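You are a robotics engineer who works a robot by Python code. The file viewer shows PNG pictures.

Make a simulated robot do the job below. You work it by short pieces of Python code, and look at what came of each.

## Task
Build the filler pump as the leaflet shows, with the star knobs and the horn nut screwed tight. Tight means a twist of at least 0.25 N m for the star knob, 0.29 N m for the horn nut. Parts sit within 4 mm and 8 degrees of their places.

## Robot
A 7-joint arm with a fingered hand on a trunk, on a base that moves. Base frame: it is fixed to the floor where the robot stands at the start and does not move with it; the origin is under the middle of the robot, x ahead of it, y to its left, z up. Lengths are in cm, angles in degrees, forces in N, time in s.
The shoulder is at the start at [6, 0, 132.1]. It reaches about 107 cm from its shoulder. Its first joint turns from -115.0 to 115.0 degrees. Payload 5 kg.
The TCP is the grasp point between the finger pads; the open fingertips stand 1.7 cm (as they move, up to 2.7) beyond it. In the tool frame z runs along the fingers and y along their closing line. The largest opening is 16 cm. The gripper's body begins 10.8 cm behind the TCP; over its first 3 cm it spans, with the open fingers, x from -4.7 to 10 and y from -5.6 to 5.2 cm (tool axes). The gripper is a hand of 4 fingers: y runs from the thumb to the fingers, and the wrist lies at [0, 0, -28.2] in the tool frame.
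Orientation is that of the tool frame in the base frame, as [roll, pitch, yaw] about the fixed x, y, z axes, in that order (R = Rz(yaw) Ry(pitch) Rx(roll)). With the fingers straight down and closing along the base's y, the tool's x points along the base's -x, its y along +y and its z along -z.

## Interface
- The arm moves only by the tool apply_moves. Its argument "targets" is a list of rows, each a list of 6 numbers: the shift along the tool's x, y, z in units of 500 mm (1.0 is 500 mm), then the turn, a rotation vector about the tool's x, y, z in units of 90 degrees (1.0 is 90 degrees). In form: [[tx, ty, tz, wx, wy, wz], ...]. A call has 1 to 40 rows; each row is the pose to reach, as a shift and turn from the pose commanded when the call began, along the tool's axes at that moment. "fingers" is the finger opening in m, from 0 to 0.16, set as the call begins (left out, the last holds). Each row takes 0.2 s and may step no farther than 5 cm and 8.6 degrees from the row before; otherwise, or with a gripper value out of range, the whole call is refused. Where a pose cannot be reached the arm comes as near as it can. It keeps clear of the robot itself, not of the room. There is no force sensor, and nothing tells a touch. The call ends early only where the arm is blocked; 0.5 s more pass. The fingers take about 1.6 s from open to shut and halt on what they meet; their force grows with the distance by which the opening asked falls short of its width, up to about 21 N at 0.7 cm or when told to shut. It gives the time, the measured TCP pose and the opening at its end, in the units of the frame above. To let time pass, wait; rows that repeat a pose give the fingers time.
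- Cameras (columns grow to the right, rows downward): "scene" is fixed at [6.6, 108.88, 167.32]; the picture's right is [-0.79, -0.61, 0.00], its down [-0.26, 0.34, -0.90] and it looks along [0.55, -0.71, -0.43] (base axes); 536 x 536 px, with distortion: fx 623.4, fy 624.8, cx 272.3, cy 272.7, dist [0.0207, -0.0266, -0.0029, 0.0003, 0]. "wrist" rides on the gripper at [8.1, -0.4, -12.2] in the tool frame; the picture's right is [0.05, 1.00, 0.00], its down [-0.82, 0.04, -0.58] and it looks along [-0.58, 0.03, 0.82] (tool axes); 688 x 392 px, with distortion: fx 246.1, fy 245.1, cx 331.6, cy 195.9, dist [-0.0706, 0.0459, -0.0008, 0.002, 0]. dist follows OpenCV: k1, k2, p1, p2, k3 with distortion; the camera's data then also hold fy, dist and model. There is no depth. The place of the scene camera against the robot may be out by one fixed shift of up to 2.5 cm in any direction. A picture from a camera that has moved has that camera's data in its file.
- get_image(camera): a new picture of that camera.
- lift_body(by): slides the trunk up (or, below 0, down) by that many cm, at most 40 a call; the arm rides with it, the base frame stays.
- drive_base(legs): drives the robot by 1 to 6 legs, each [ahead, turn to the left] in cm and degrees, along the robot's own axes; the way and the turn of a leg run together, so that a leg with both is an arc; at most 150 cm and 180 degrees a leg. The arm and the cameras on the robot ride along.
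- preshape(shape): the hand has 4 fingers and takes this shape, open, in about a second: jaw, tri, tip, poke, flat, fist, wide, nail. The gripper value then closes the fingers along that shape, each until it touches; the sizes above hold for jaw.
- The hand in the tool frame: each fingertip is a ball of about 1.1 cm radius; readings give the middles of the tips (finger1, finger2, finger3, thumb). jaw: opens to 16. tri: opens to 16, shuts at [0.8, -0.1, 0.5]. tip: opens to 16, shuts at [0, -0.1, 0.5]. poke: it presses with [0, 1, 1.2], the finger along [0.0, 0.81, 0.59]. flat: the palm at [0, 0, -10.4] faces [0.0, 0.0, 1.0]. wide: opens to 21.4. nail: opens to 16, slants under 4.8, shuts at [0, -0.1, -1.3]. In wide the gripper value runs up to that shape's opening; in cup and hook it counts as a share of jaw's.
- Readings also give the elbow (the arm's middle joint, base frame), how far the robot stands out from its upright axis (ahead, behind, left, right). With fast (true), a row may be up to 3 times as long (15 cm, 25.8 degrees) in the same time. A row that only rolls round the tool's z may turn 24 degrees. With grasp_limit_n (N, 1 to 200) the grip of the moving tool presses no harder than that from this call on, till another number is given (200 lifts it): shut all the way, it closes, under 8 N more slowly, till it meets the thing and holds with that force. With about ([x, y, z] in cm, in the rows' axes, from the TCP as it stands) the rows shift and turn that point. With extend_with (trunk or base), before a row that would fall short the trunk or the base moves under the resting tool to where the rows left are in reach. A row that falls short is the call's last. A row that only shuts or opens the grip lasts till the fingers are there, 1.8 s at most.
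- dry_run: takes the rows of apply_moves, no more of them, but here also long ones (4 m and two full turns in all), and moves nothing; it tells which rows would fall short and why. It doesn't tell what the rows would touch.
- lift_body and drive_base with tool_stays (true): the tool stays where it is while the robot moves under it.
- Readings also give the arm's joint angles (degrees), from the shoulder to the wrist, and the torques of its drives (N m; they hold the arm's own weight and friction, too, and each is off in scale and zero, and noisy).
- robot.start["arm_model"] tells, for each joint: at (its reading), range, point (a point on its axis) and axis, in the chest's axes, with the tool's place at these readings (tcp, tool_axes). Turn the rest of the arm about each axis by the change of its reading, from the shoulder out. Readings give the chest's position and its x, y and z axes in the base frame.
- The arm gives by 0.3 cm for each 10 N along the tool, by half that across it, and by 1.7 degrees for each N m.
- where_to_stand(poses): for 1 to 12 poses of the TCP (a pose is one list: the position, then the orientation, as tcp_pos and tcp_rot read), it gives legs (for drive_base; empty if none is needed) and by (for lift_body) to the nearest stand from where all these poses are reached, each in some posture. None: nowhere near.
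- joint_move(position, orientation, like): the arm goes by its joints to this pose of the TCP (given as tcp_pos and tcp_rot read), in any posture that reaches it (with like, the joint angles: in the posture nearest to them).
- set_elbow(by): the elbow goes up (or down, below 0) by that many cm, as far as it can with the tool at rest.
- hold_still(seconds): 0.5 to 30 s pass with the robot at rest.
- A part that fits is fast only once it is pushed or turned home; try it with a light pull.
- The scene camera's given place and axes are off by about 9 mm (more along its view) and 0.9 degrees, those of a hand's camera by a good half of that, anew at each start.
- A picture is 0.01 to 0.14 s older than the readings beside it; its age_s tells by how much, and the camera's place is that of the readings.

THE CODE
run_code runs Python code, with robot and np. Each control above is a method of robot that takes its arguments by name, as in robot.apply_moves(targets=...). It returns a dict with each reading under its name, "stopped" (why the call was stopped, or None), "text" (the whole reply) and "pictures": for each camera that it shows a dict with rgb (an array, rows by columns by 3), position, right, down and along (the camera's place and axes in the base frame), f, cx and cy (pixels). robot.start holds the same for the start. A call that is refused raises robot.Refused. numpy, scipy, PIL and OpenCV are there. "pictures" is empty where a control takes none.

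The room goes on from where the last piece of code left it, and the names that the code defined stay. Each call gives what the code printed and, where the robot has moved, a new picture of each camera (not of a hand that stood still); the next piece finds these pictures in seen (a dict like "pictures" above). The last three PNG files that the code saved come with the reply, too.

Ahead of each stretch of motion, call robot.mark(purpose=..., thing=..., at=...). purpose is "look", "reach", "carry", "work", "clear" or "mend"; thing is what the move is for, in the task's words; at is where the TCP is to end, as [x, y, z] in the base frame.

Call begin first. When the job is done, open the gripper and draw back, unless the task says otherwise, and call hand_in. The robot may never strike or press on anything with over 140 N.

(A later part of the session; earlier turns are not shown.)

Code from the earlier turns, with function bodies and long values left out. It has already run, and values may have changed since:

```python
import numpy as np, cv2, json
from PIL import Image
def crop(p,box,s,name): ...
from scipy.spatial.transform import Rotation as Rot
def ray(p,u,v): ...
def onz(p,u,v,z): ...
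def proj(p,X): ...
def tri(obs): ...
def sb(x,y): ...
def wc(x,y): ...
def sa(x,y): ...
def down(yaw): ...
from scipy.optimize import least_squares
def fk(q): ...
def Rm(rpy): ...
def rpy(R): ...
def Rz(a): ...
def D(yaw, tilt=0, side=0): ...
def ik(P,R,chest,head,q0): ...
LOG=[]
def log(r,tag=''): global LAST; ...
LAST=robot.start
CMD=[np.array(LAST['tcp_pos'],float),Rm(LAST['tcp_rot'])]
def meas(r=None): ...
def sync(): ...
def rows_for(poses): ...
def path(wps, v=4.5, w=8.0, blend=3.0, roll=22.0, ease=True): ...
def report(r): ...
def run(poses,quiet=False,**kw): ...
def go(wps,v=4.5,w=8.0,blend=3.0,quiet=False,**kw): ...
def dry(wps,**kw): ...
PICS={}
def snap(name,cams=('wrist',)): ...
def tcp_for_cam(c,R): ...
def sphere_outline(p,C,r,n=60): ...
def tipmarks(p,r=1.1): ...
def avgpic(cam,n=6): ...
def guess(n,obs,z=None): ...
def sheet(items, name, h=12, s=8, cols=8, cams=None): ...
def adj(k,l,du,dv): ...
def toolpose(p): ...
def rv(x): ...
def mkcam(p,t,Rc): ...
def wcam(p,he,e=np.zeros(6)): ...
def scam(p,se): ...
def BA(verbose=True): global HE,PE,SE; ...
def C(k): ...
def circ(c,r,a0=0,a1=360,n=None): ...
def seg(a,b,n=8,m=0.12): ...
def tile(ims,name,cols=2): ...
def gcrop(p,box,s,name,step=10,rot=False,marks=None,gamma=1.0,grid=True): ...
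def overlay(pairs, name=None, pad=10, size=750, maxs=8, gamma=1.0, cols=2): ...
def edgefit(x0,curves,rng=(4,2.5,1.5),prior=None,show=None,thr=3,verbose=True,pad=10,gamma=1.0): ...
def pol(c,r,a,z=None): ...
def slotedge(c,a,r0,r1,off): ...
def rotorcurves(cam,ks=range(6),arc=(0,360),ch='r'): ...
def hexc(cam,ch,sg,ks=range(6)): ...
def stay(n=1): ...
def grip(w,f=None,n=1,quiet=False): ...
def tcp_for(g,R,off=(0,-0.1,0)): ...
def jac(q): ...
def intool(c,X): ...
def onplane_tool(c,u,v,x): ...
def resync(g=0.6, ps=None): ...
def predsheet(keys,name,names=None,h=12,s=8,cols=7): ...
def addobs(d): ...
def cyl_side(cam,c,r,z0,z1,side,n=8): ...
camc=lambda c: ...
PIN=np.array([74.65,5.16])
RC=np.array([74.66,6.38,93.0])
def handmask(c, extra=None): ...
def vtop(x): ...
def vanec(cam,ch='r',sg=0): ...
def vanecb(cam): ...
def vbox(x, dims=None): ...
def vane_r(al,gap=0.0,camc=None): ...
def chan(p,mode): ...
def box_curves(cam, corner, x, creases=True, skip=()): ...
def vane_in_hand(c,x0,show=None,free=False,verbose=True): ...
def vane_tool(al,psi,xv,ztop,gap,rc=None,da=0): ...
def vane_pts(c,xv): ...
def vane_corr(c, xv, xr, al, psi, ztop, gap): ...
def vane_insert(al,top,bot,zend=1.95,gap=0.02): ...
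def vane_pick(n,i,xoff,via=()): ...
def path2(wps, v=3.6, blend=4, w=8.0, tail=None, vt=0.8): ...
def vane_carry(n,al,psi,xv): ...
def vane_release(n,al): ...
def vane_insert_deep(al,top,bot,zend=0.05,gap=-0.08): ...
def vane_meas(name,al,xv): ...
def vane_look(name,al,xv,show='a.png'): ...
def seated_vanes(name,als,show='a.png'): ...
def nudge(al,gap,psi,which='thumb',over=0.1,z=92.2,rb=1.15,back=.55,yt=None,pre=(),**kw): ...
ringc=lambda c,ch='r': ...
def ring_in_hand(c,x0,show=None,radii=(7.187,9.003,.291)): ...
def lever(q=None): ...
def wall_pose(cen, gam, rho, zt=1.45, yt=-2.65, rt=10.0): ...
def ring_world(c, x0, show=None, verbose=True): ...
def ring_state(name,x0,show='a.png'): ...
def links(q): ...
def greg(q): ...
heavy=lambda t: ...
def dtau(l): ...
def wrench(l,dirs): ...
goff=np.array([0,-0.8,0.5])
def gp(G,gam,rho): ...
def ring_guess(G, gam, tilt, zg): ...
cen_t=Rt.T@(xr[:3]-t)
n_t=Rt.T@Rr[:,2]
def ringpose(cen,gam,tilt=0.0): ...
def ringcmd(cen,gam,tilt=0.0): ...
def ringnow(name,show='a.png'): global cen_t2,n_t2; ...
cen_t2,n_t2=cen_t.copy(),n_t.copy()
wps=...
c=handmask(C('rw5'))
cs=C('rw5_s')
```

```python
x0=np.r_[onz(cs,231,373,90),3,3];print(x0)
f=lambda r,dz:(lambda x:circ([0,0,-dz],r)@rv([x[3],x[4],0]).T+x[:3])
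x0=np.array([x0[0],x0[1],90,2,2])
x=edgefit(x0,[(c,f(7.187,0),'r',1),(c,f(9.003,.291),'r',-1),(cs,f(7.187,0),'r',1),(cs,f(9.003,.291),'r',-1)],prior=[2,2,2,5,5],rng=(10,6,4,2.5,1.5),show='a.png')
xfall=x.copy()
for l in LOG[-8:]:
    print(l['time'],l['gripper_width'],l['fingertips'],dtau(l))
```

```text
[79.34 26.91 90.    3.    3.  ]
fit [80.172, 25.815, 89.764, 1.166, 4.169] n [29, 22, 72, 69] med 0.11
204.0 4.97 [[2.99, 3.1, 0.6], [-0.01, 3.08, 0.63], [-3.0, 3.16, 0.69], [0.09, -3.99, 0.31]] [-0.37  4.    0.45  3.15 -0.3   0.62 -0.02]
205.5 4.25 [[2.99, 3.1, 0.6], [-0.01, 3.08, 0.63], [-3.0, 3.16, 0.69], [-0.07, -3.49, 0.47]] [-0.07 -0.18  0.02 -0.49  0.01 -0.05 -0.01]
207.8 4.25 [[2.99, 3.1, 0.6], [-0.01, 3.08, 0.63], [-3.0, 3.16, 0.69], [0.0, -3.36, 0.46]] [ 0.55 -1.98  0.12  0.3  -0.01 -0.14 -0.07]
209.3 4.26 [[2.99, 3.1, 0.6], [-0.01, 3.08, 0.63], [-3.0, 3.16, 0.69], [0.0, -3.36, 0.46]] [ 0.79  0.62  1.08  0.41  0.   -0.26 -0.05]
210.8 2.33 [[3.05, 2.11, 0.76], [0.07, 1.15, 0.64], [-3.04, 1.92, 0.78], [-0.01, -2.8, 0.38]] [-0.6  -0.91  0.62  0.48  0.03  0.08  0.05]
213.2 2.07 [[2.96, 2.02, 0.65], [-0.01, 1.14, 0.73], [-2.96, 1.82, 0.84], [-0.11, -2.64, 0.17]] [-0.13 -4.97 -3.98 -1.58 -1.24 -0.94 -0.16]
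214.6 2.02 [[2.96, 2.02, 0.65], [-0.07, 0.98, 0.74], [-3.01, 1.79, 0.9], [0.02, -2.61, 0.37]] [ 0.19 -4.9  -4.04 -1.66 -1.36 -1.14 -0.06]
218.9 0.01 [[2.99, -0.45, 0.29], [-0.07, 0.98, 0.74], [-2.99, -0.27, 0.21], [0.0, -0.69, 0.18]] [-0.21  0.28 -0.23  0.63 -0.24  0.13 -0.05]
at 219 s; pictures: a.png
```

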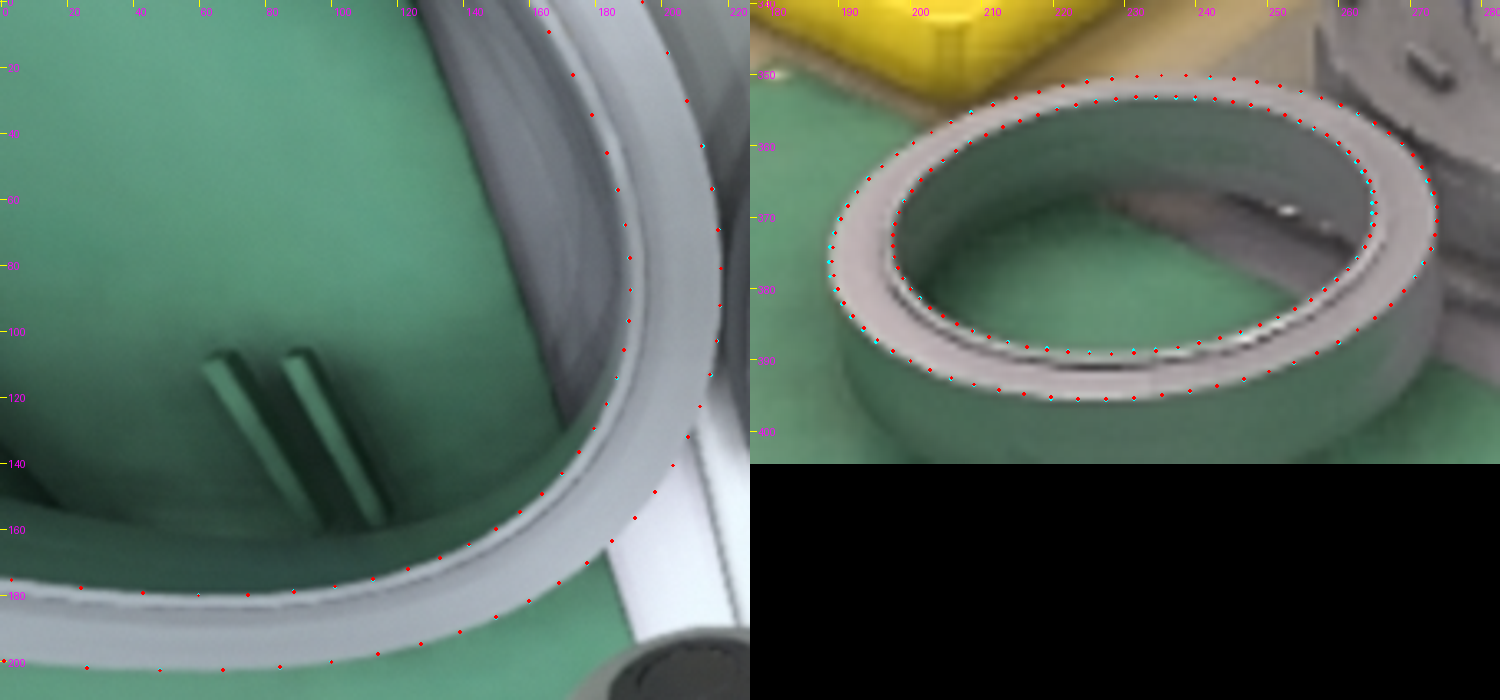

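```python
def ik3(P,R,chest,head,q0,q3):
    Pl=Rz(-head)@(np.array(P)-chest);Rl=Rz(-head)@R
    def f(q):
        p,r,e=fk(q)
        return np.r_[p-Pl,Rot.from_matrix(r@Rl.T).as_rotvec()*57.3,0.05*(q[2]-q3)]
    s=least_squares(f,q0);return s.x,np.abs(s.fun[:6]).max(),Rz(head)@fk(s.x)[2]+chest
Rf=rv([xfall[3],xfall[4],0]);BC=xfall[:3]-3.65*Rf[:,2];print('bottom centre',BC)
ch=np.array(LAST['chest position']);q0=np.array(LAST['joint angles'])
for dch in ([0,0,0],[0,0,-12],[-10,0,0]):
    print(dch)
    for nm,(p,R) in dict(pick10=wall_pose(BC+[0,0,.6],155,10,0.7),pick30=wall_pose(BC+[0,0,2],155,30,0.7),hang=wall_pose([77,18,106],130,0,0.7),place90=wall_pose([74.66,5.25,93],90,29,0.7),place165=wall_pose([74.66,5.25,93],165,29,0.7)).items():
        for q3 in (-80,-40):
            q,e,el=ik3(p,R,ch+dch,-0.5,q0,q3);print('  ',nm,q.round(0),round(e,2),el.round(0))
```

```text
bottom centre [79.91 25.89 86.12]
[0, 0, 0]
   pick10 [-72.  62. -80. 115.  50.  71. -33.] 0.0 [ 37.  51. 128.]
   pick10 [-48.  31. -40. 115.  13.  40.   9.] 0.0 [ 39.  34. 142.]
   pick30 [-86.  55. -80. 128.  63.  38. -22.] 0.0 [ 28.  51. 132.]
   pick30 [-58.  24. -40. 127. -32.  17.  70.] 0.0 [ 34.  34. 144.]
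   hang [-63.  36. -80.  99.   9.  92.  -2.] 0.0 [ 36.  38. 141.]
   hang [-38.  17. -40.  99. -12.  81.  22.] 0.0 [ 34.  26. 146.]
   place90 [-61.  60. -80. 104.  17.  69.  45.] 0.0 [ 42.  47. 129.]
   place90 [-39.  33. -40. 104. -27.  61.  84.] 0.0 [ 42.  32. 141.]
   place165 [-90. -66. -80. 139. 108. -79. -86.] 0.0 [ 25. -16. 126.]
   place165 [ -24.    4.  -40.  139. -161.  -11.  167.] 0.0 [ 28.  20. 148.]
[0, 0, -12]
   pick10 [-74.  40. -80. 109.  23.  69. -16.] 0.0 [ 33.  43. 127.]
   pick10 [-49.  18. -40. 109.  -8.  57.  16.] 0.0 [ 34.  29. 134.]
   pick30 [-92.  23. -80. 122.  -4.  35.  29.] 0.0 [ 25.  35. 134.]
   pick30 [-60.   8. -40. 122. -40.  39.  58.] 0.0 [ 28.  25. 136.]
   hang [-61.  28. -80.  85.  -8. 109.  -3.] 0.0 [ 34.  34. 132.]
   hang [-38.  14. -40.  85. -23. 102.  16.] 0.0 [ 33.  25. 135.]
   place90 [-62.  44. -80.  97.  -6.  79.  50.] 0.0 [ 38.  42. 125.]
   place90 [-40.  23. -40.  97. -38.  79.  76.] 0.0 [ 37.  29. 132.]
   place165 [ -75.   42. -113.  130.   46.   64.  -72.] 0.16 [ 32.  42. 128.]
   place165 [-30. -13. -40. 130. -28.  36.   7.] 0.0 [ 18.  15. 136.]
[-10, 0, 0]
   pick10 [-59.  70. -80.  95.  49.  82. -31.] 0.0 [ 34.  49. 122.]
   pick10 [-41.  43. -40.  95.  16.  52.   1.] 0.0 [ 35.  36. 136.]
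   pick30 [-73.  66. -80. 111.  63.  51. -24.] 0.0 [ 26.  53. 125.]
   pick30 [-51.  35. -40. 111.  -3.  22.  37.] 0.0 [ 29.  37. 140.]
   hang [-47.  53. -80.  78.  16. 109. -13.] 0.0 [ 36.  39. 133.]
   hang [-30.  33. -40.  78.  -6.  91.  13.] 0.0 [ 34.  29. 141.]
   place90 [-48.  70. -80.  82.  18.  83.  41.] 0.0 [ 39.  44. 123.]
   place90 [-32.  46. -40.  82. -21.  71.  73.] 0.0 [ 39.  33. 135.]
   place165 [-52.  44. -80. 123.  69.  49. -73.] 0.0 [ 32.  39. 137.]
   place165 [-24.  19. -40. 123.  34.  19. -36.] 0.0 [ 27.  23. 146.]
at 219 s; pictures: none, as the robot has not moved
```

```python
def wall_pose2(x,gam,rel,zt,yt=-2.55,rt=10.0):
    Rf=rv([x[3],x[4],0]);BC=x[:3]-3.65*Rf[:,2]
    p,R=wall_pose(np.zeros(3),gam,rel,zt,yt,rt);return BC+Rf@p,Rf@R
P,R=wall_pose2(xfall,149,11,0.75);print(P,Rot.from_matrix(R).as_euler('xyz',degrees=True))
robot.mark(purpose='mend',thing='ring',at=(P+[0,0,4.8]).tolist())
Rm_=Rot.from_matrix(CMD[1])*Rot.from_rotvec(0.6*Rot.from_matrix(CMD[1].T@R).as_rotvec())
go([(np.array([73.6,25,99.5]),Rm_.as_matrix()),(P+[0,0,7.5],R),(P+[0,0,4.8],R)],v=3.2,w=7.5,blend=3,fingers=0.042)
c,xh=ring_state('rw6',xfall)
print(LAST['elbow'])
```

```text
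[73.55 29.75 88.3 ] [173.17   1.15  59.04]
t 221.5 tcp [73.56 29.75 93.04] rot [173.1   1.3  59.2] err [ 0.01 -0.   -0.06] [-0.17  0.01  0.16] w 4.22 stop None
   q [-59.  36. -57. 108.  16.  58.   3.] tq [  0.01 -22.28  -6.93 -10.38  -0.4   -0.41   0.01] chest [15.61, 19.67, 110.06]
fit [80.167, 25.858, 89.758, 1.263, 4.046] n [43, 45] med 0.1
  ring centre [80.17 25.86 89.76] tilt [1.26 4.05]
   [3.03, 3.04, 0.62] 5.6 6.27
   [-0.06, 3.27, 0.73] 4.52 6.22
   [-2.97, 3.09, 0.56] 5.63 6.36
   [0.01, -3.4, 0.41] 11.13 5.25
[37.15, 38.75, 140.11]
at 221 s; pictures: scene, wrist, a.png
```

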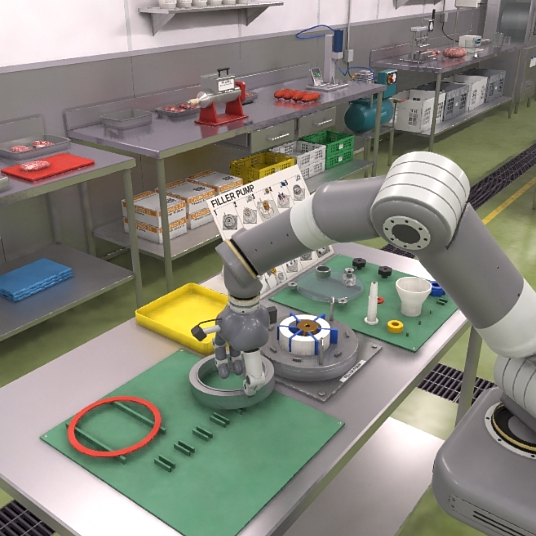

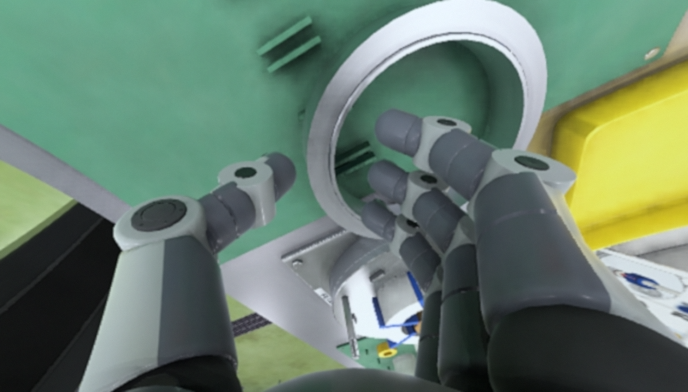

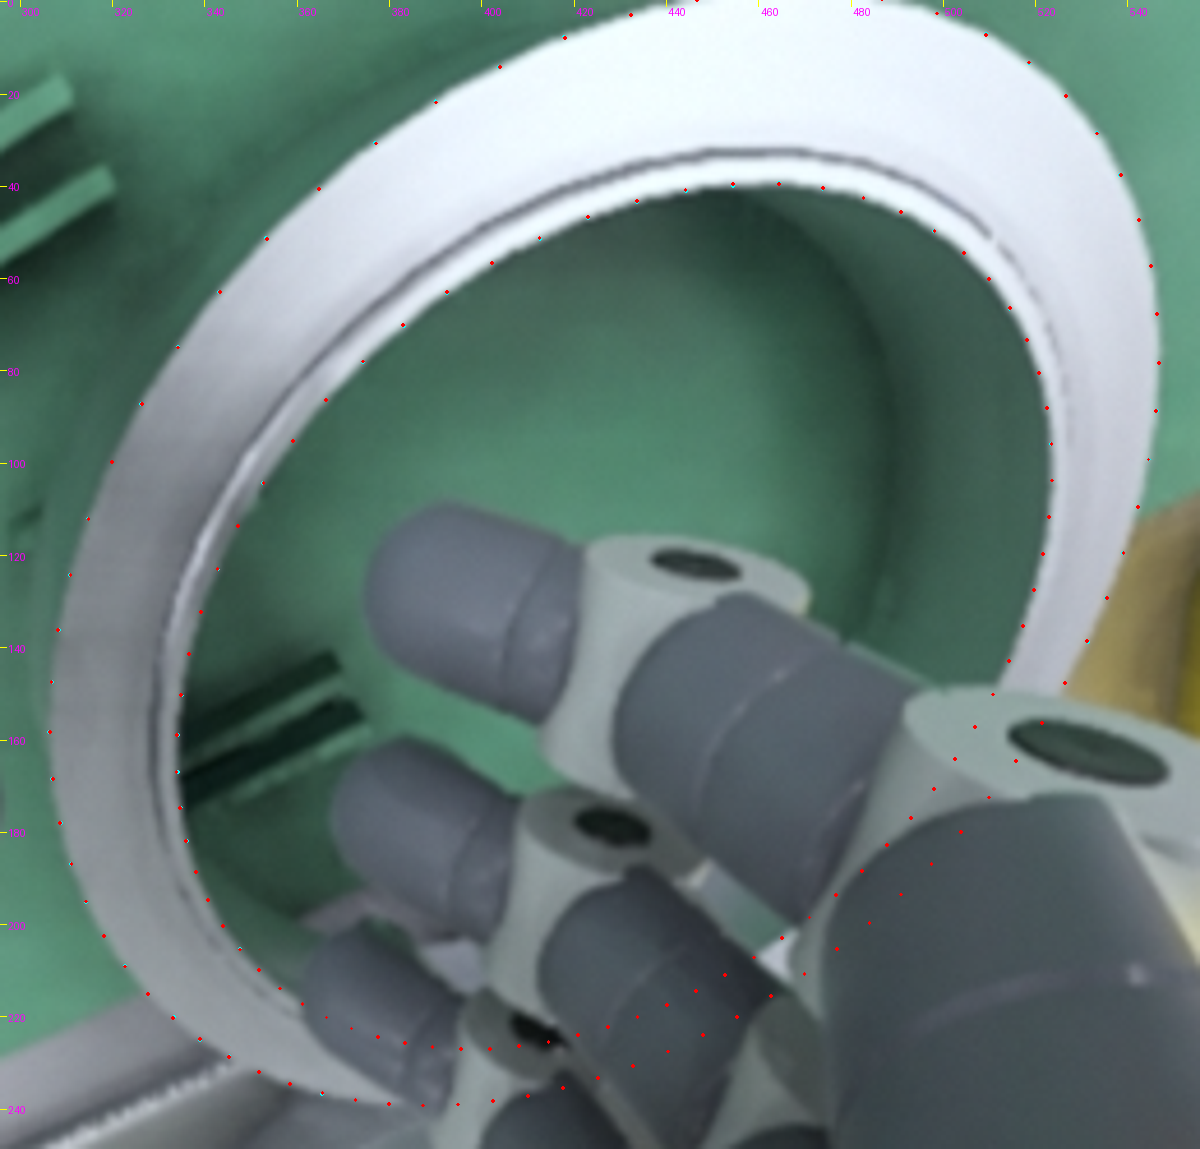

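```python
P,R=wall_pose2((xh+xfall)/2,149,11,0.78)
robot.mark(purpose='mend',thing='ring',at=P.tolist())
run(path2([(P+[0,0,1.5],R),(P,R)],v=2.0,blend=2,vt=0.6))
grip(0,n=2)
c,xh2=ring_state('rw7',xh)
print(dtau(LAST))
```

```text
t 223.2 tcp [73.59 29.65 88.26] rot [172.9   0.8  59.1] err [ 0.03 -0.12 -0.06] [ 0.11 -0.35  0.07] w 4.22 stop None
   q [-56.  39. -53. 110.  23.  52.   2.] tq [  0.15 -23.89  -7.22  -9.37  -0.49  -0.35   0.04] chest [15.62, 19.7, 110.06]
t 224.9 tcp [73.61 29.71 88.46] rot [172.9   0.8  59.2] err [ 0.05 -0.06  0.14] [ 0.11 -0.35  0.17] w 2.22 stop None
   q [-56.  39. -53. 110.  23.  52.   2.] tq [  0.24 -22.72  -6.18  -9.07  -0.47  -0.03  -0.04] chest [15.61, 19.69, 110.06]
   tips [[2.96, 1.87, 0.71], [-0.03, 1.19, 0.61], [-3.03, 2.11, 0.79], [0.01, -2.86, 0.42]]
fit [80.166, 25.863, 89.868, 1.03, 4.179] n [30, 42] med 0.11
  ring centre [80.17 25.86 89.87] tilt [1.03 4.18]
   [2.96, 1.87, 0.71] 6.28 1.33
   [-0.03, 1.19, 0.61] 6.23 1.28
   [-3.03, 2.11, 0.79] 6.11 1.25
   [0.01, -2.86, 0.42] 10.24 0.67
[-0.31 -1.39  0.4   0.28 -0.08  0.29 -0.06]
at 225 s; pictures: scene, wrist, a.png
```

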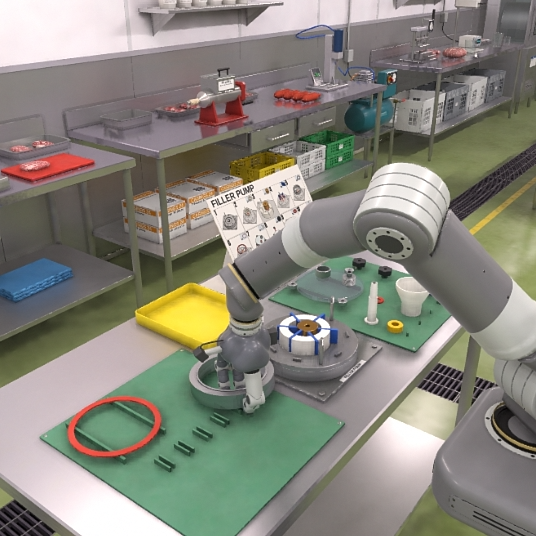

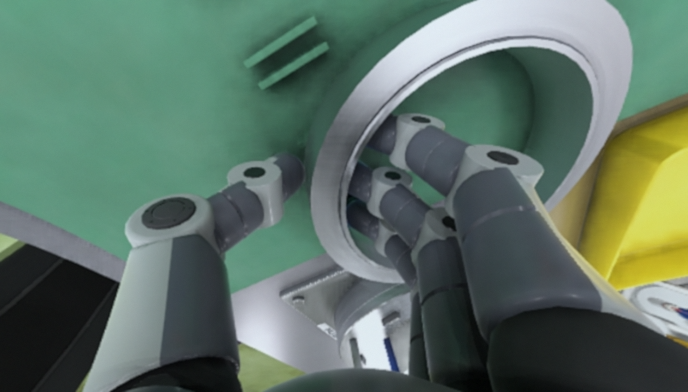

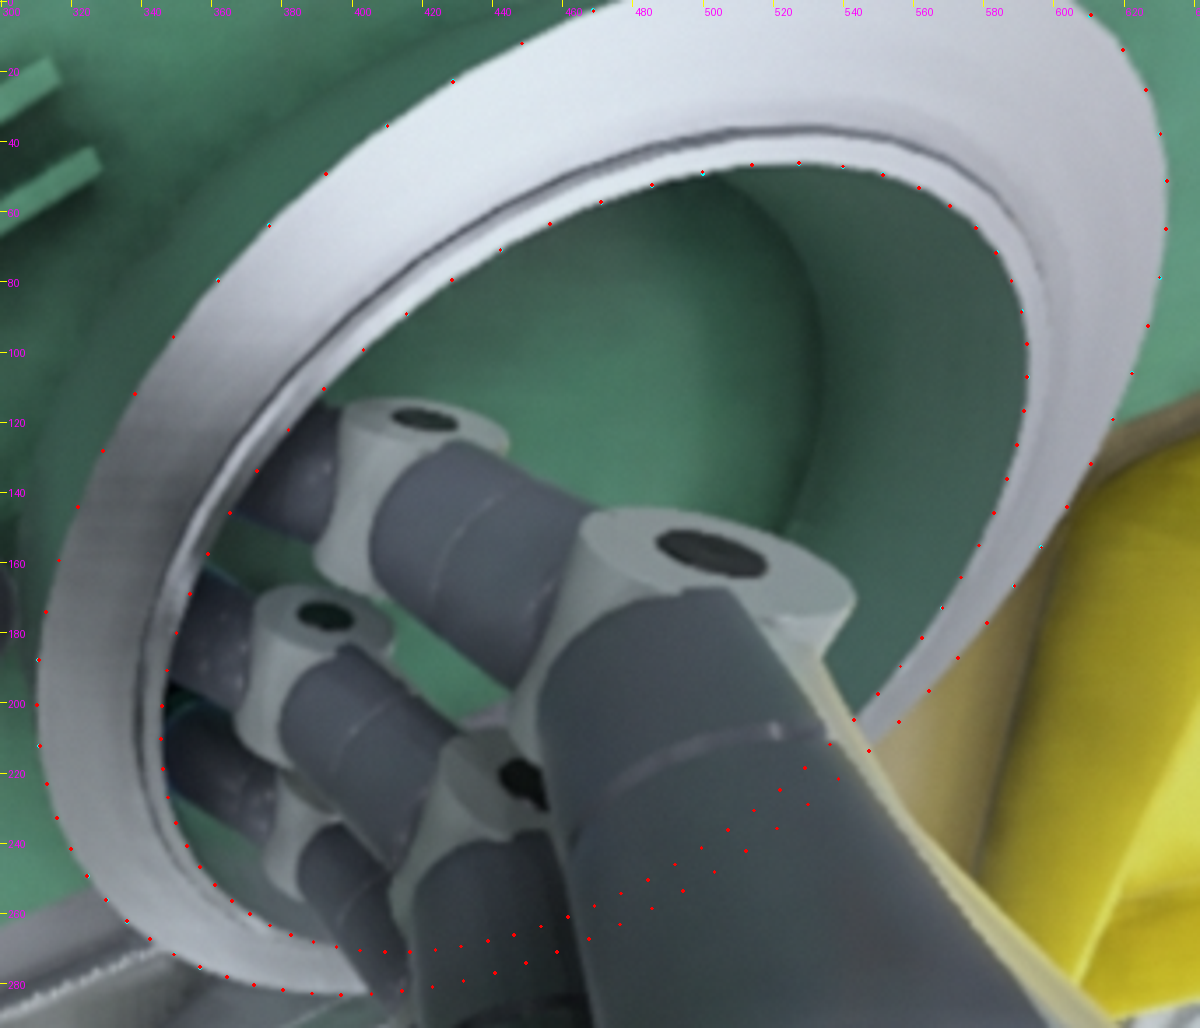

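```python
G0=CMD[0]+CMD[1]@goff
GAM=149
wps=[gp(G0+[0,0,0.6],GAM,11),gp(G0+[0,0,1.0],GAM,20),gp(G0+[0,0,1.3],GAM,31)]
robot.mark(purpose='carry',thing='ring',at=wps[-1][0].tolist())
go(wps,v=0.6,w=3.5,blend=0.6)
snap('rw8',('wrist','scene'));c=handmask(C('rw8'));t,Rt=c['tool'];G=t+Rt@goff
for tl in (-8,-4,0,4,8):
    x0=ring_guess(G,GAM,tl+1e-3,1.2);x=ring_world(c,x0)
print(dtau(LAST), wrench(LAST,[[0,0,1,0,0,0],[0,0,0,.51,.86,0]]),LAST['fingertips'])
```

```text
t 227.1 tcp [73.38 29.98 89.87] rot [149.7  -0.1  59.1] err [ 0.09  0.06 -0.  ] [0.45 0.55 0.1 ] w 1.87 stop None
   q [-78.  41. -65. 124.  30.  23.  19.] tq [  0.63 -20.49 -10.57 -11.47  -0.82  -2.23  -0.03] chest [15.68, 19.72, 110.11]
fit [80.048, 25.861, 90.764, 0.692, 5.365] n [8, 15] med 0.26
fit [80.066, 25.972, 91.861, -0.591, -1.639] n [27, 29] med 0.1
fit [80.066, 25.972, 91.863, -0.608, -1.638] n [27, 29] med 0.1
fit [80.066, 25.971, 91.863, -0.611, -1.641] n [27, 29] med 0.1
fit [80.074, 26.017, 92.116, -1.877, -2.999] n [15, 21] med 0.23
[ 0.08 -7.22 -3.26 -2.43 -0.47 -1.37 -0.11] (array([14.02,  0.71]), array([1.37, 0.34])) [[2.97, 1.87, 0.83], [0.01, 1.2, 0.76], [-3.03, 2.11, 0.79], [0.07, -2.53, 0.35]]
at 227 s; pictures: scene, wrist
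```

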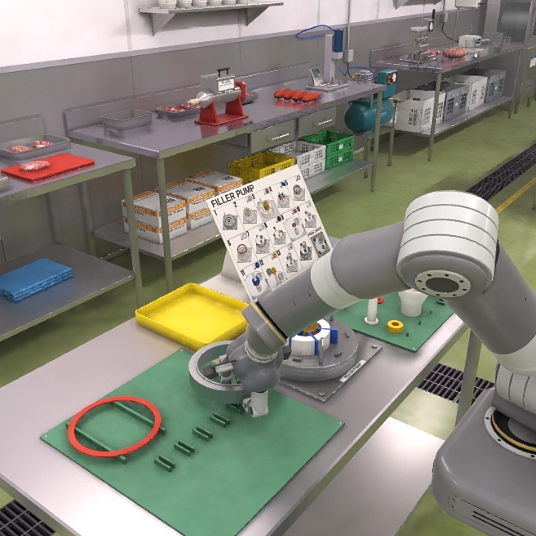

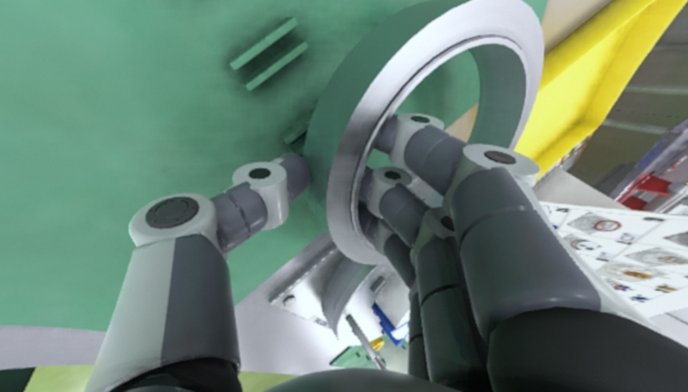

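```python
c,xr=ring_state('rw8',[80.066,25.972,91.863,-0.6,-1.64])
t,Rt=c['tool'];Rr=rv([xr[3],xr[4],0]);cen_t=Rt.T@(xr[:3]-t);n_t=Rt.T@Rr[:,2];cen_t2,n_t2=cen_t.copy(),n_t.copy()
print('cen_t',cen_t,'n_t',n_t,'rel',np.degrees(np.arccos(-n_t[2])))
tile([gcrop(PICS[k],(225,100,425,240),3.7,None,20) for k in ('rw2','rw4','rw7','rw8')],'b.png',2)
```

```text
fit [80.067, 25.971, 91.863, -0.612, -1.64] n [27, 30] med 0.1
  ring centre [80.07 25.97 91.86] tilt [-0.61 -1.64]
   [2.97, 1.87, 0.83] 6.49 2.0
   [0.01, 1.2, 0.76] 6.41 1.75
   [-3.03, 2.11, 0.79] 6.38 2.17
   [0.07, -2.53, 0.35] 9.89 0.33
cen_t [0.03 7.74 2.15] n_t [-0.    0.48 -0.88] rel 28.51397724813144
at 227 s; pictures: a.png, b.png
```

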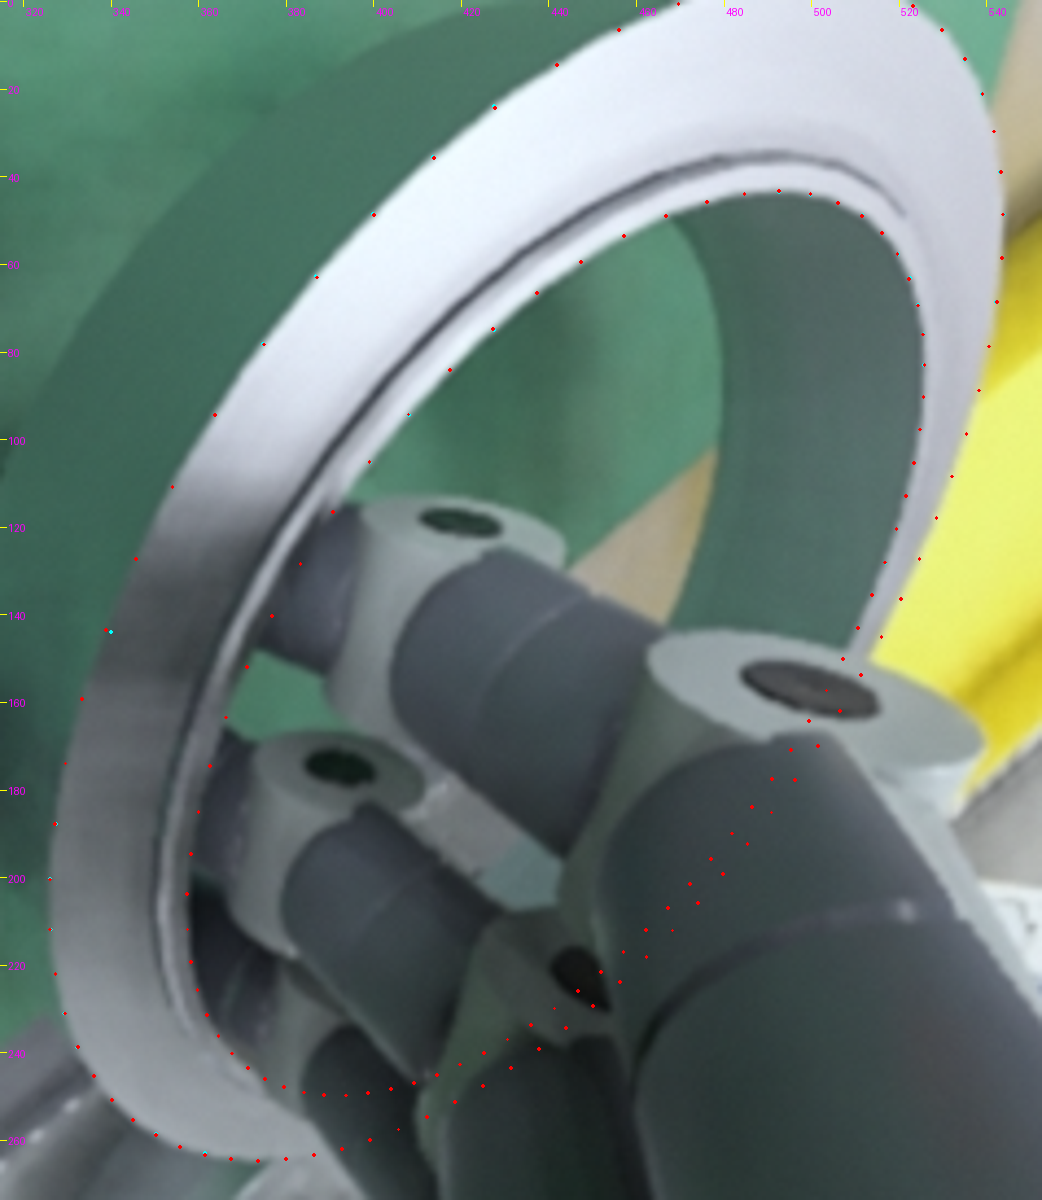

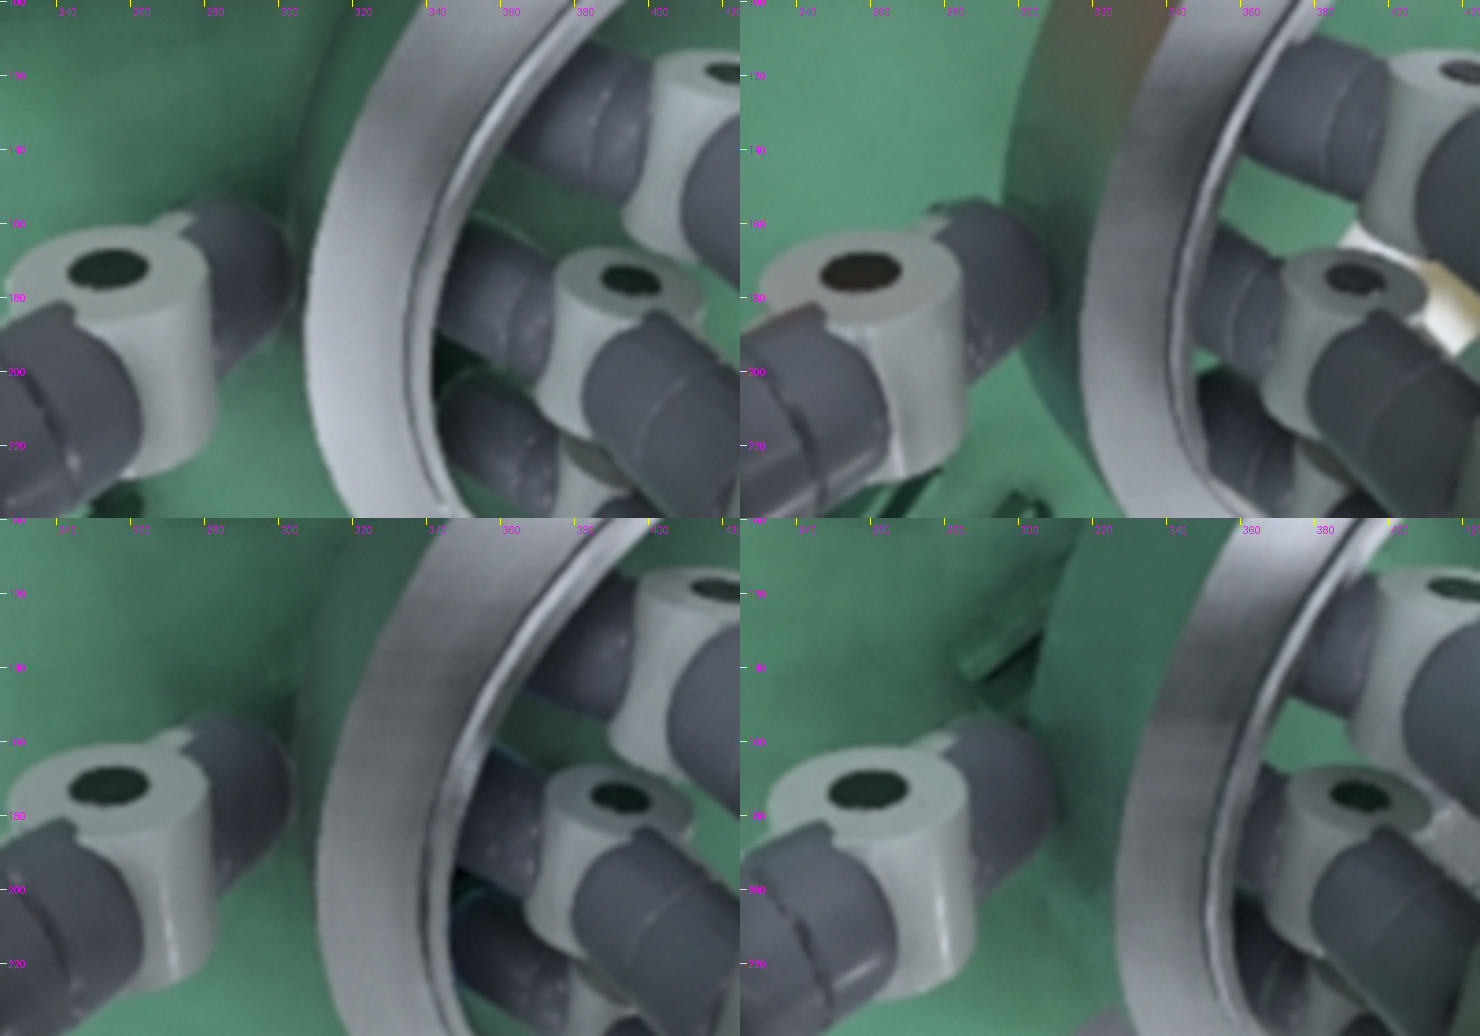

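```python
R_level=Rr.T@Rt;dRt=Rt.T@CMD[1]
def ringpose(cen,gam,tilt=0.0):
    u=np.array([np.cos(np.radians(gam)),np.sin(np.radians(gam)),0]);ax=np.cross([0,0,1],u)
    R=Rot.from_rotvec(np.radians(tilt)*ax).as_matrix()@Rz(gam-GAM)@R_level
    return np.array(cen,float)-R@cen_t,R
print(ringcmd(xr[:3],GAM,1.7),CMD)
wps=[ringcmd([80,26,96.2],145,-18),ringcmd([79.5,25.5,100.5],136,-30)]
ps=path(wps,v=1.2,w=3.0,blend=2.5);print(len(ps))
robot.mark(purpose='carry',thing='ring',at=ringcmd([74.63,5.25,100.6],90,-4)[0].tolist())
run(ps)
c,xr=ringnow('rw9')
```

```text
(array([73.38, 29.93, 89.82]), array([[ 0.52,  0.74,  0.44],
       [ 0.86, -0.44, -0.27],
       [-0.01,  0.51, -0.86]])) [array([73.29, 29.92, 89.87]), array([[ 0.52,  0.73,  0.44],
       [ 0.86, -0.44, -0.27],
       [ 0.  ,  0.52, -0.86]])]
14
t 230.2 tcp [ 74.08  30.99 102.77] rot [-179.4   -0.1   45.9] err [ 0.14  0.19 -0.08] [ 0.19 -0.35 -0.26] w 1.81 stop None
   q [-59.  34. -64.  97.   8.  83.   7.] tq [  0.74 -24.35  -8.57 -14.38  -0.54  -0.6   -0.04] chest [15.77, 19.72, 110.2]
fit [79.493, 25.71, 100.39, 21.374, 20.446] n [27, 25] med 0.1
  ring [ 79.49  25.71 100.39  21.37  20.45] cen_t [0.01 7.61 2.34] n_t [-0.02  0.49 -0.87] rel 29.1
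   [2.97, 1.87, 0.83] 6.45 2.14
   [-0.02, 1.12, 0.86] 6.39 1.8
   [-2.94, 2.03, 0.63] 6.44 2.49
   [0.06, -2.6, 0.39] 9.87 0.4
at 230 s; pictures: scene, wrist, a.png
```

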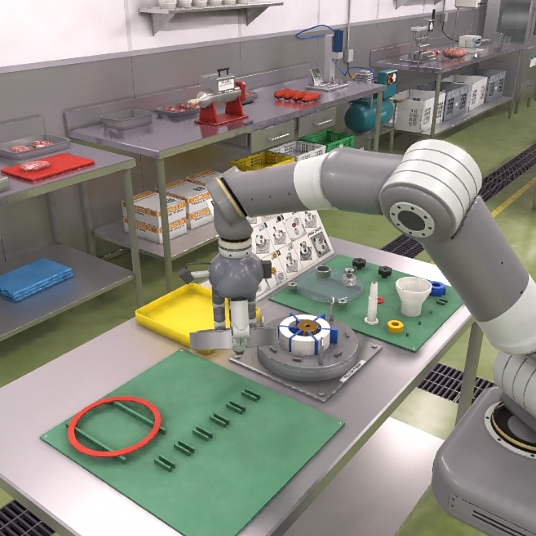

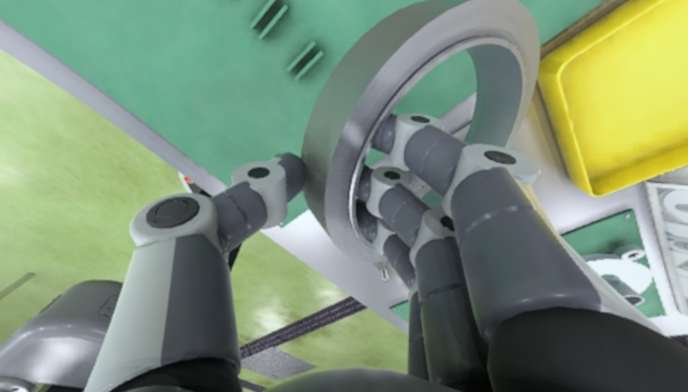

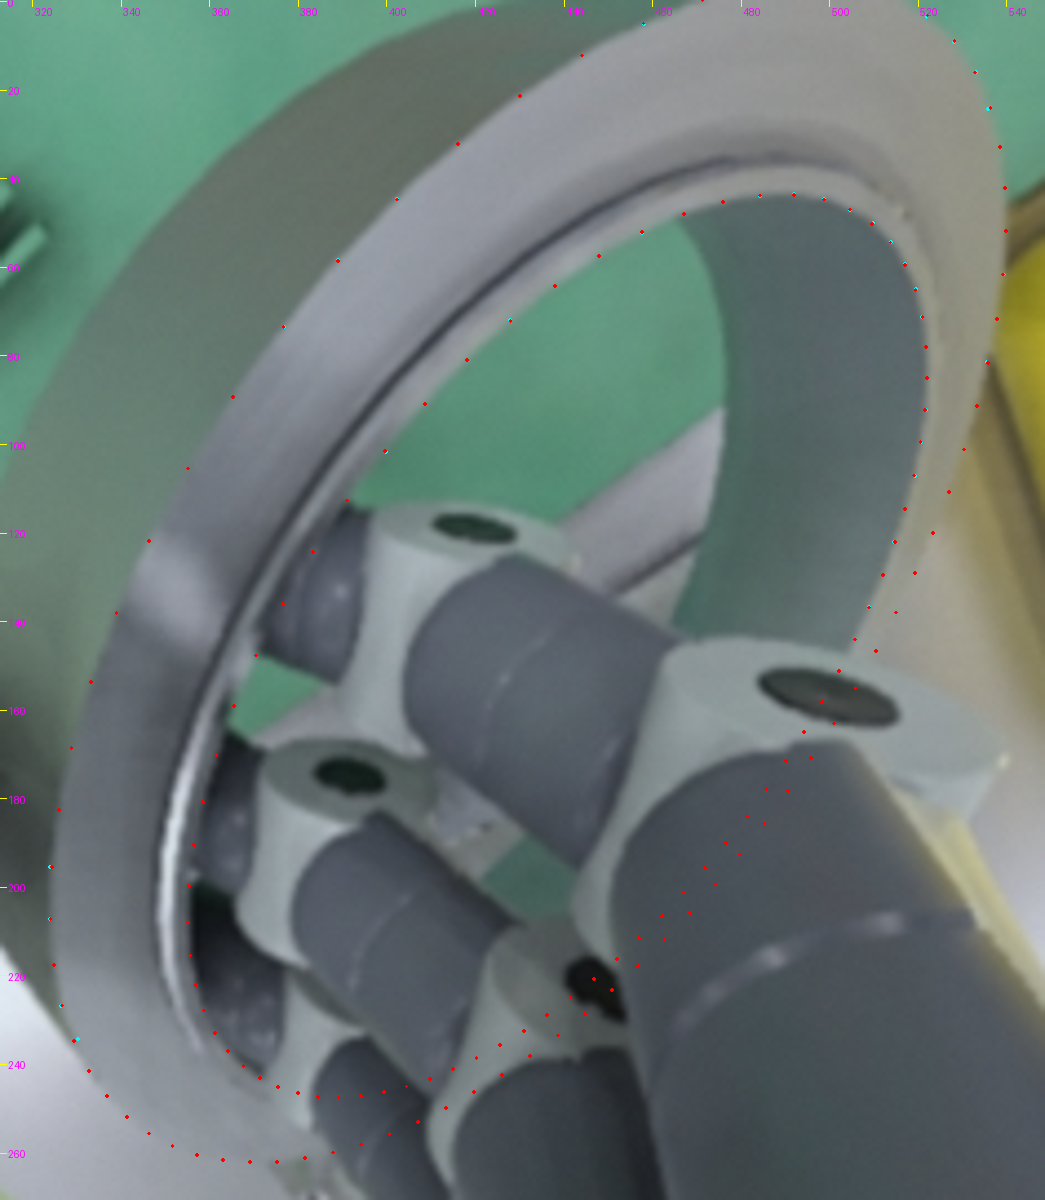

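```python
def ringb(bc,gam,tilt=0.0):
    ez=n_t2;ex=goff-cen_t2;ex=ex-ez*(ex@ez);ex/=np.linalg.norm(ex);Ft=np.c_[ex,np.cross(ez,ex),ez]
    Fw=Rz(gam)@Rot.from_euler('y',tilt,degrees=True).as_matrix()
    R=Fw@Ft.T
    return np.array(bc,float)+3.65*Fw[:,2]-R@cen_t2,R
def ringbc(bc,gam,tilt=0.0):
    p,R=ringb(bc,gam,tilt);return p,R@dRt
Rr=rv([xr[3],xr[4],0]);bc0=xr[:3]-3.65*Rr[:,2];print(bc0,ringb(bc0,136,-30),c['tool'])
wps=[ringbc([77.3,24,102],124,-30),ringbc([75,9.5,102],96,-28),ringbc([74.63,5.3,98.2],90,-8),ringbc([74.63,5.1,95.5],90,-6)]
ps=path(wps,v=1.7,w=3.6,blend=3);print(len(ps))
# clearance of the ring to the studs along the way
th=np.radians(np.arange(0,360,4))
for p,R in ps[::2]+[ps[-1]]:
    R=R@dRt.T;n=R@n_t2;cc=p+R@cen_t2;e1=np.cross(n,[1,0,0]);e1/=np.linalg.norm(e1);e2=np.cross(n,e1)
    pts=np.concatenate([cc-n*h+r*(np.outer(np.cos(th),e1)+np.outer(np.sin(th),e2)) for h in (0.3,2,3.65) for r in (7.2,9)])
    d=[np.hypot(np.maximum(np.hypot(pts[:,0]-s[0],pts[:,1]-s[1])-.45,0),np.maximum(pts[:,2]-95.97,0)).min() for s in ((74.64,-5.32),(66.55,11.95),(82.74,11.95))]
    print(cc.round(1),np.round(d,1),pts[:,2].min().round(1))
```

```text
[78.25 27.01 97.22] (array([ 74.13,  31.01, 102.85]), array([[ 0.69,  0.72, -0.02],
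       [ 0.72, -0.69, -0.  ],
       [-0.02, -0.02, -1.  ]])) (array([ 74.03,  30.97, 102.8 ]), array([[ 0.7 ,  0.72, -0.01],
       [ 0.72, -0.7 ,  0.01],
       [ 0.  , -0.01, -1.  ]]))
21
[ 79.3  25.3 100.7] [22.2  9.3  5.5] 93.0
[ 78.8  23.7 103.3] [20.9  8.4  5. ] 95.6
[ 78.1  21.2 105.1] [18.9  7.3  4.2] 97.5
[ 77.4  17.5 105.2] [15.4  5.5  2. ] 97.6
[ 76.6  13.8 105.2] [11.9  5.1  2.5] 97.7
[ 75.8  10.2 105.2] [8.8 5.9 4.5] 97.7
[ 75.1   7.5 104.9] [6.  6.5 5.8] 97.6
[ 75.    6.4 103.7] [4.2 5.6 5.2] 97.3
[ 74.8   5.4 102.6] [2.5 4.2 4.1] 97.1
[ 74.6   4.8 100.8] [1.2 2.2 2.2] 96.0
[74.6  4.7 99.1] [0.9 1.2 1.2] 94.6
[74.6  4.7 99.1] [0.9 1.2 1.2] 94.6
at 230 s; pictures: none, as the robot has not moved
```

```python
run(ps)
c,xr=ringnow('rw10')
Image.fromarray(PICS['rw10']['rgb']).resize((1376,784),Image.BICUBIC).save('/tmp/b.png')
```

```text
t 235.0 tcp [74.75 12.66 98.26] rot [156.5   0.7  -0.4] err [ 0.11  0.03 -0.05] [ 0.31 -0.48 -0.01] w 1.97 stop None
   q [-58.  55. -80. 102.  14.  74.  41.] tq [  0.58 -24.94 -14.97 -10.5   -2.26  -1.58  -0.02] chest [15.75, 19.59, 110.19]
fit [74.669, 4.809, 99.051, 5.282, -0.604] n [25, 31] med 0.09
  ring [74.67  4.81 99.05  5.28 -0.6 ] cen_t [0.01 7.54 2.33] n_t [-0.02  0.48 -0.88] rel 28.8
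   [3.05, 1.83, 0.68] 6.54 2.28
   [-0.03, 1.08, 0.74] 6.43 1.93
   [-2.94, 2.03, 0.63] 6.39 2.55
   [0.0, -2.73, 0.38] 9.94 0.41
at 235 s; pictures: scene, wrist, a.png, b.png
```

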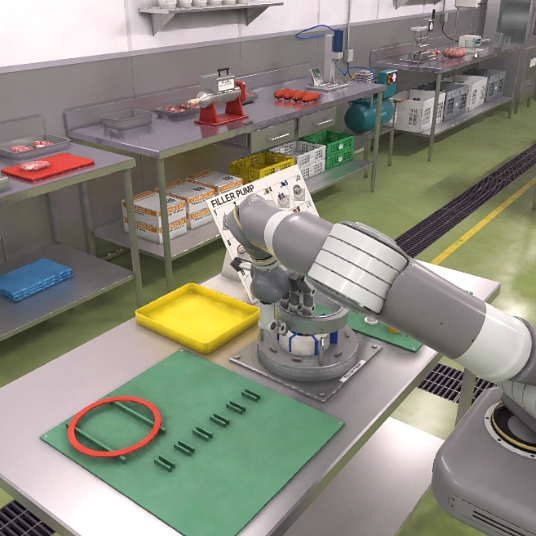

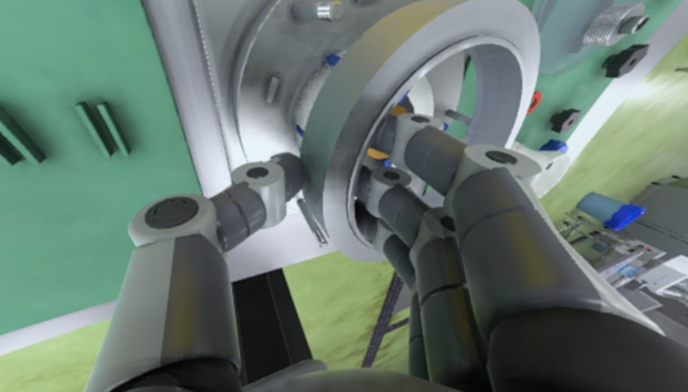

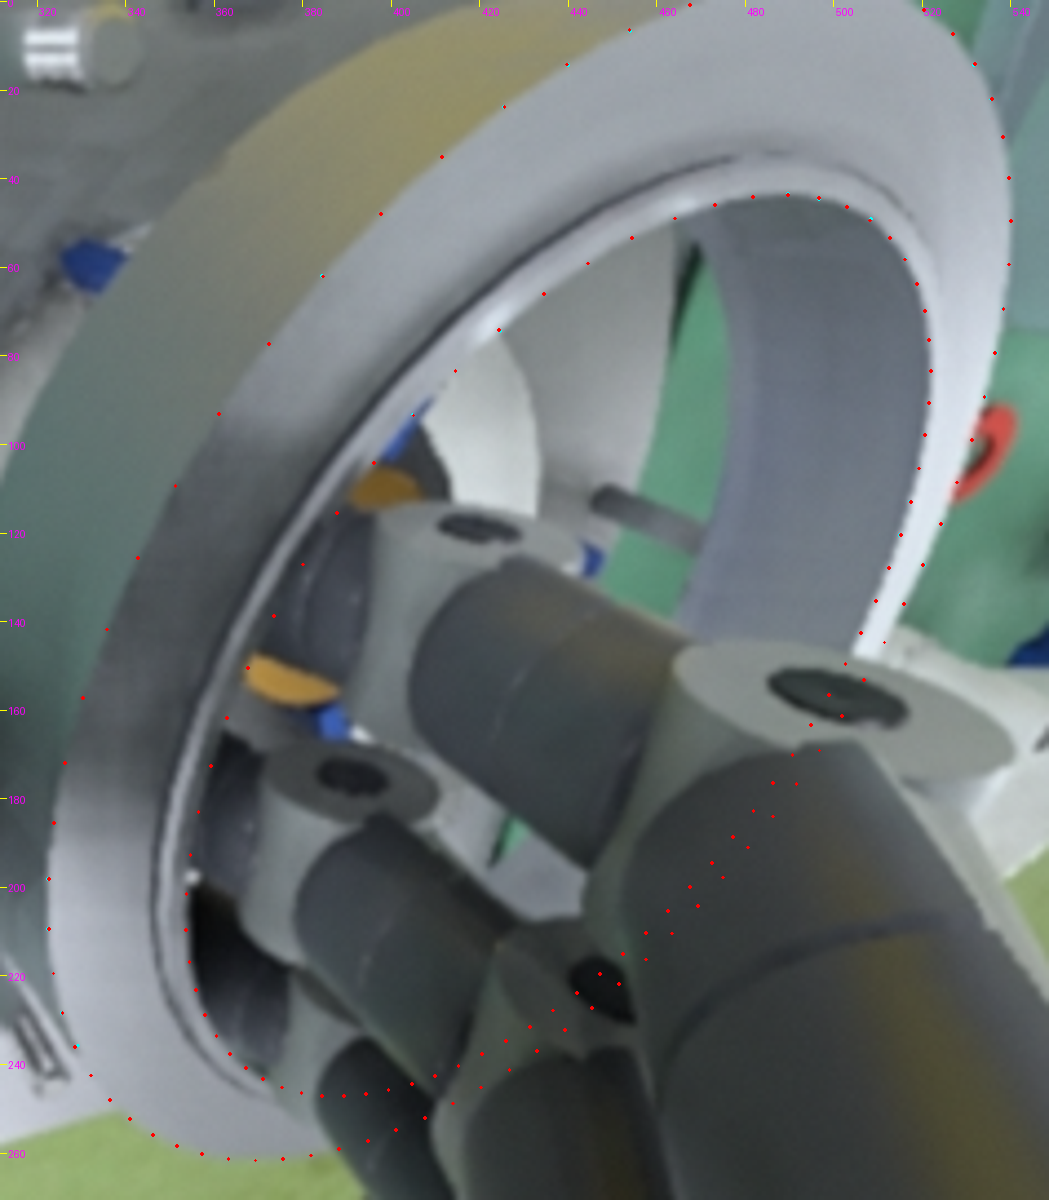

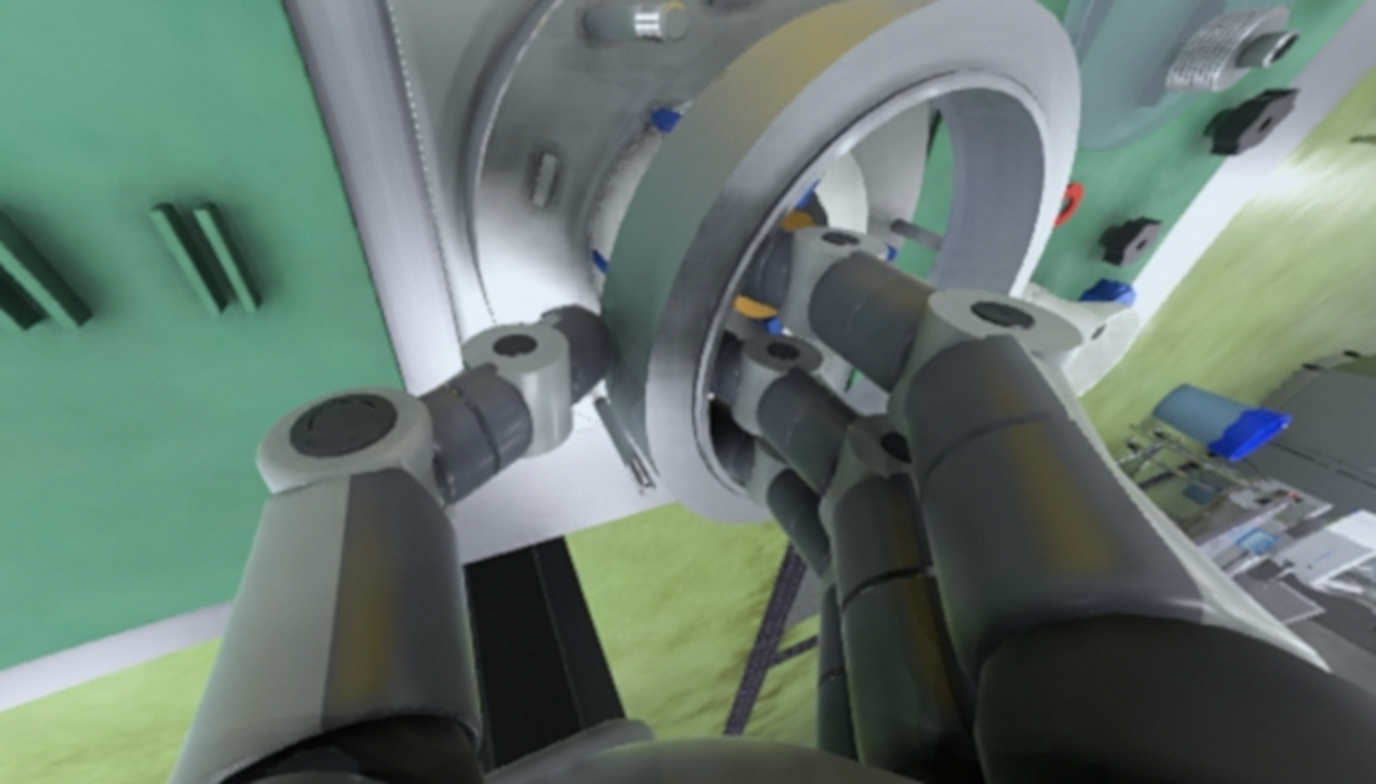

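```python
ST=[np.array([74.64,-5.32]),np.array([66.55,11.95]),np.array([82.74,11.95])]
marks=[np.concatenate([circ([*s,95.97],.45,n=12),circ([*s,89.33],.45,n=12)]) for s in ST]
marks+=[circ(RC,5.8,n=120),circ(RC,3.79,n=72),circ([*PIN,89.33],11.2,n=120)]
vm=np.array([pol(np.r_[PIN,0],r,a,z) for a,r in {30:7.04,90:7.1,150:7.1,210:7.0,270:6.9,330:7.0}.items() for z in (89.4,93)])
M=[proj(c,m) for m in marks]+[(proj(c,vm),(0,255,0))]
tile([gcrop(c,b,8,None,10,marks=M) for b in [(280,0,370,80),(400,60,490,140),(285,180,375,260),(225,60,315,140)]],'a.png',2)
```

```text
at 235 s; pictures: a.png
```

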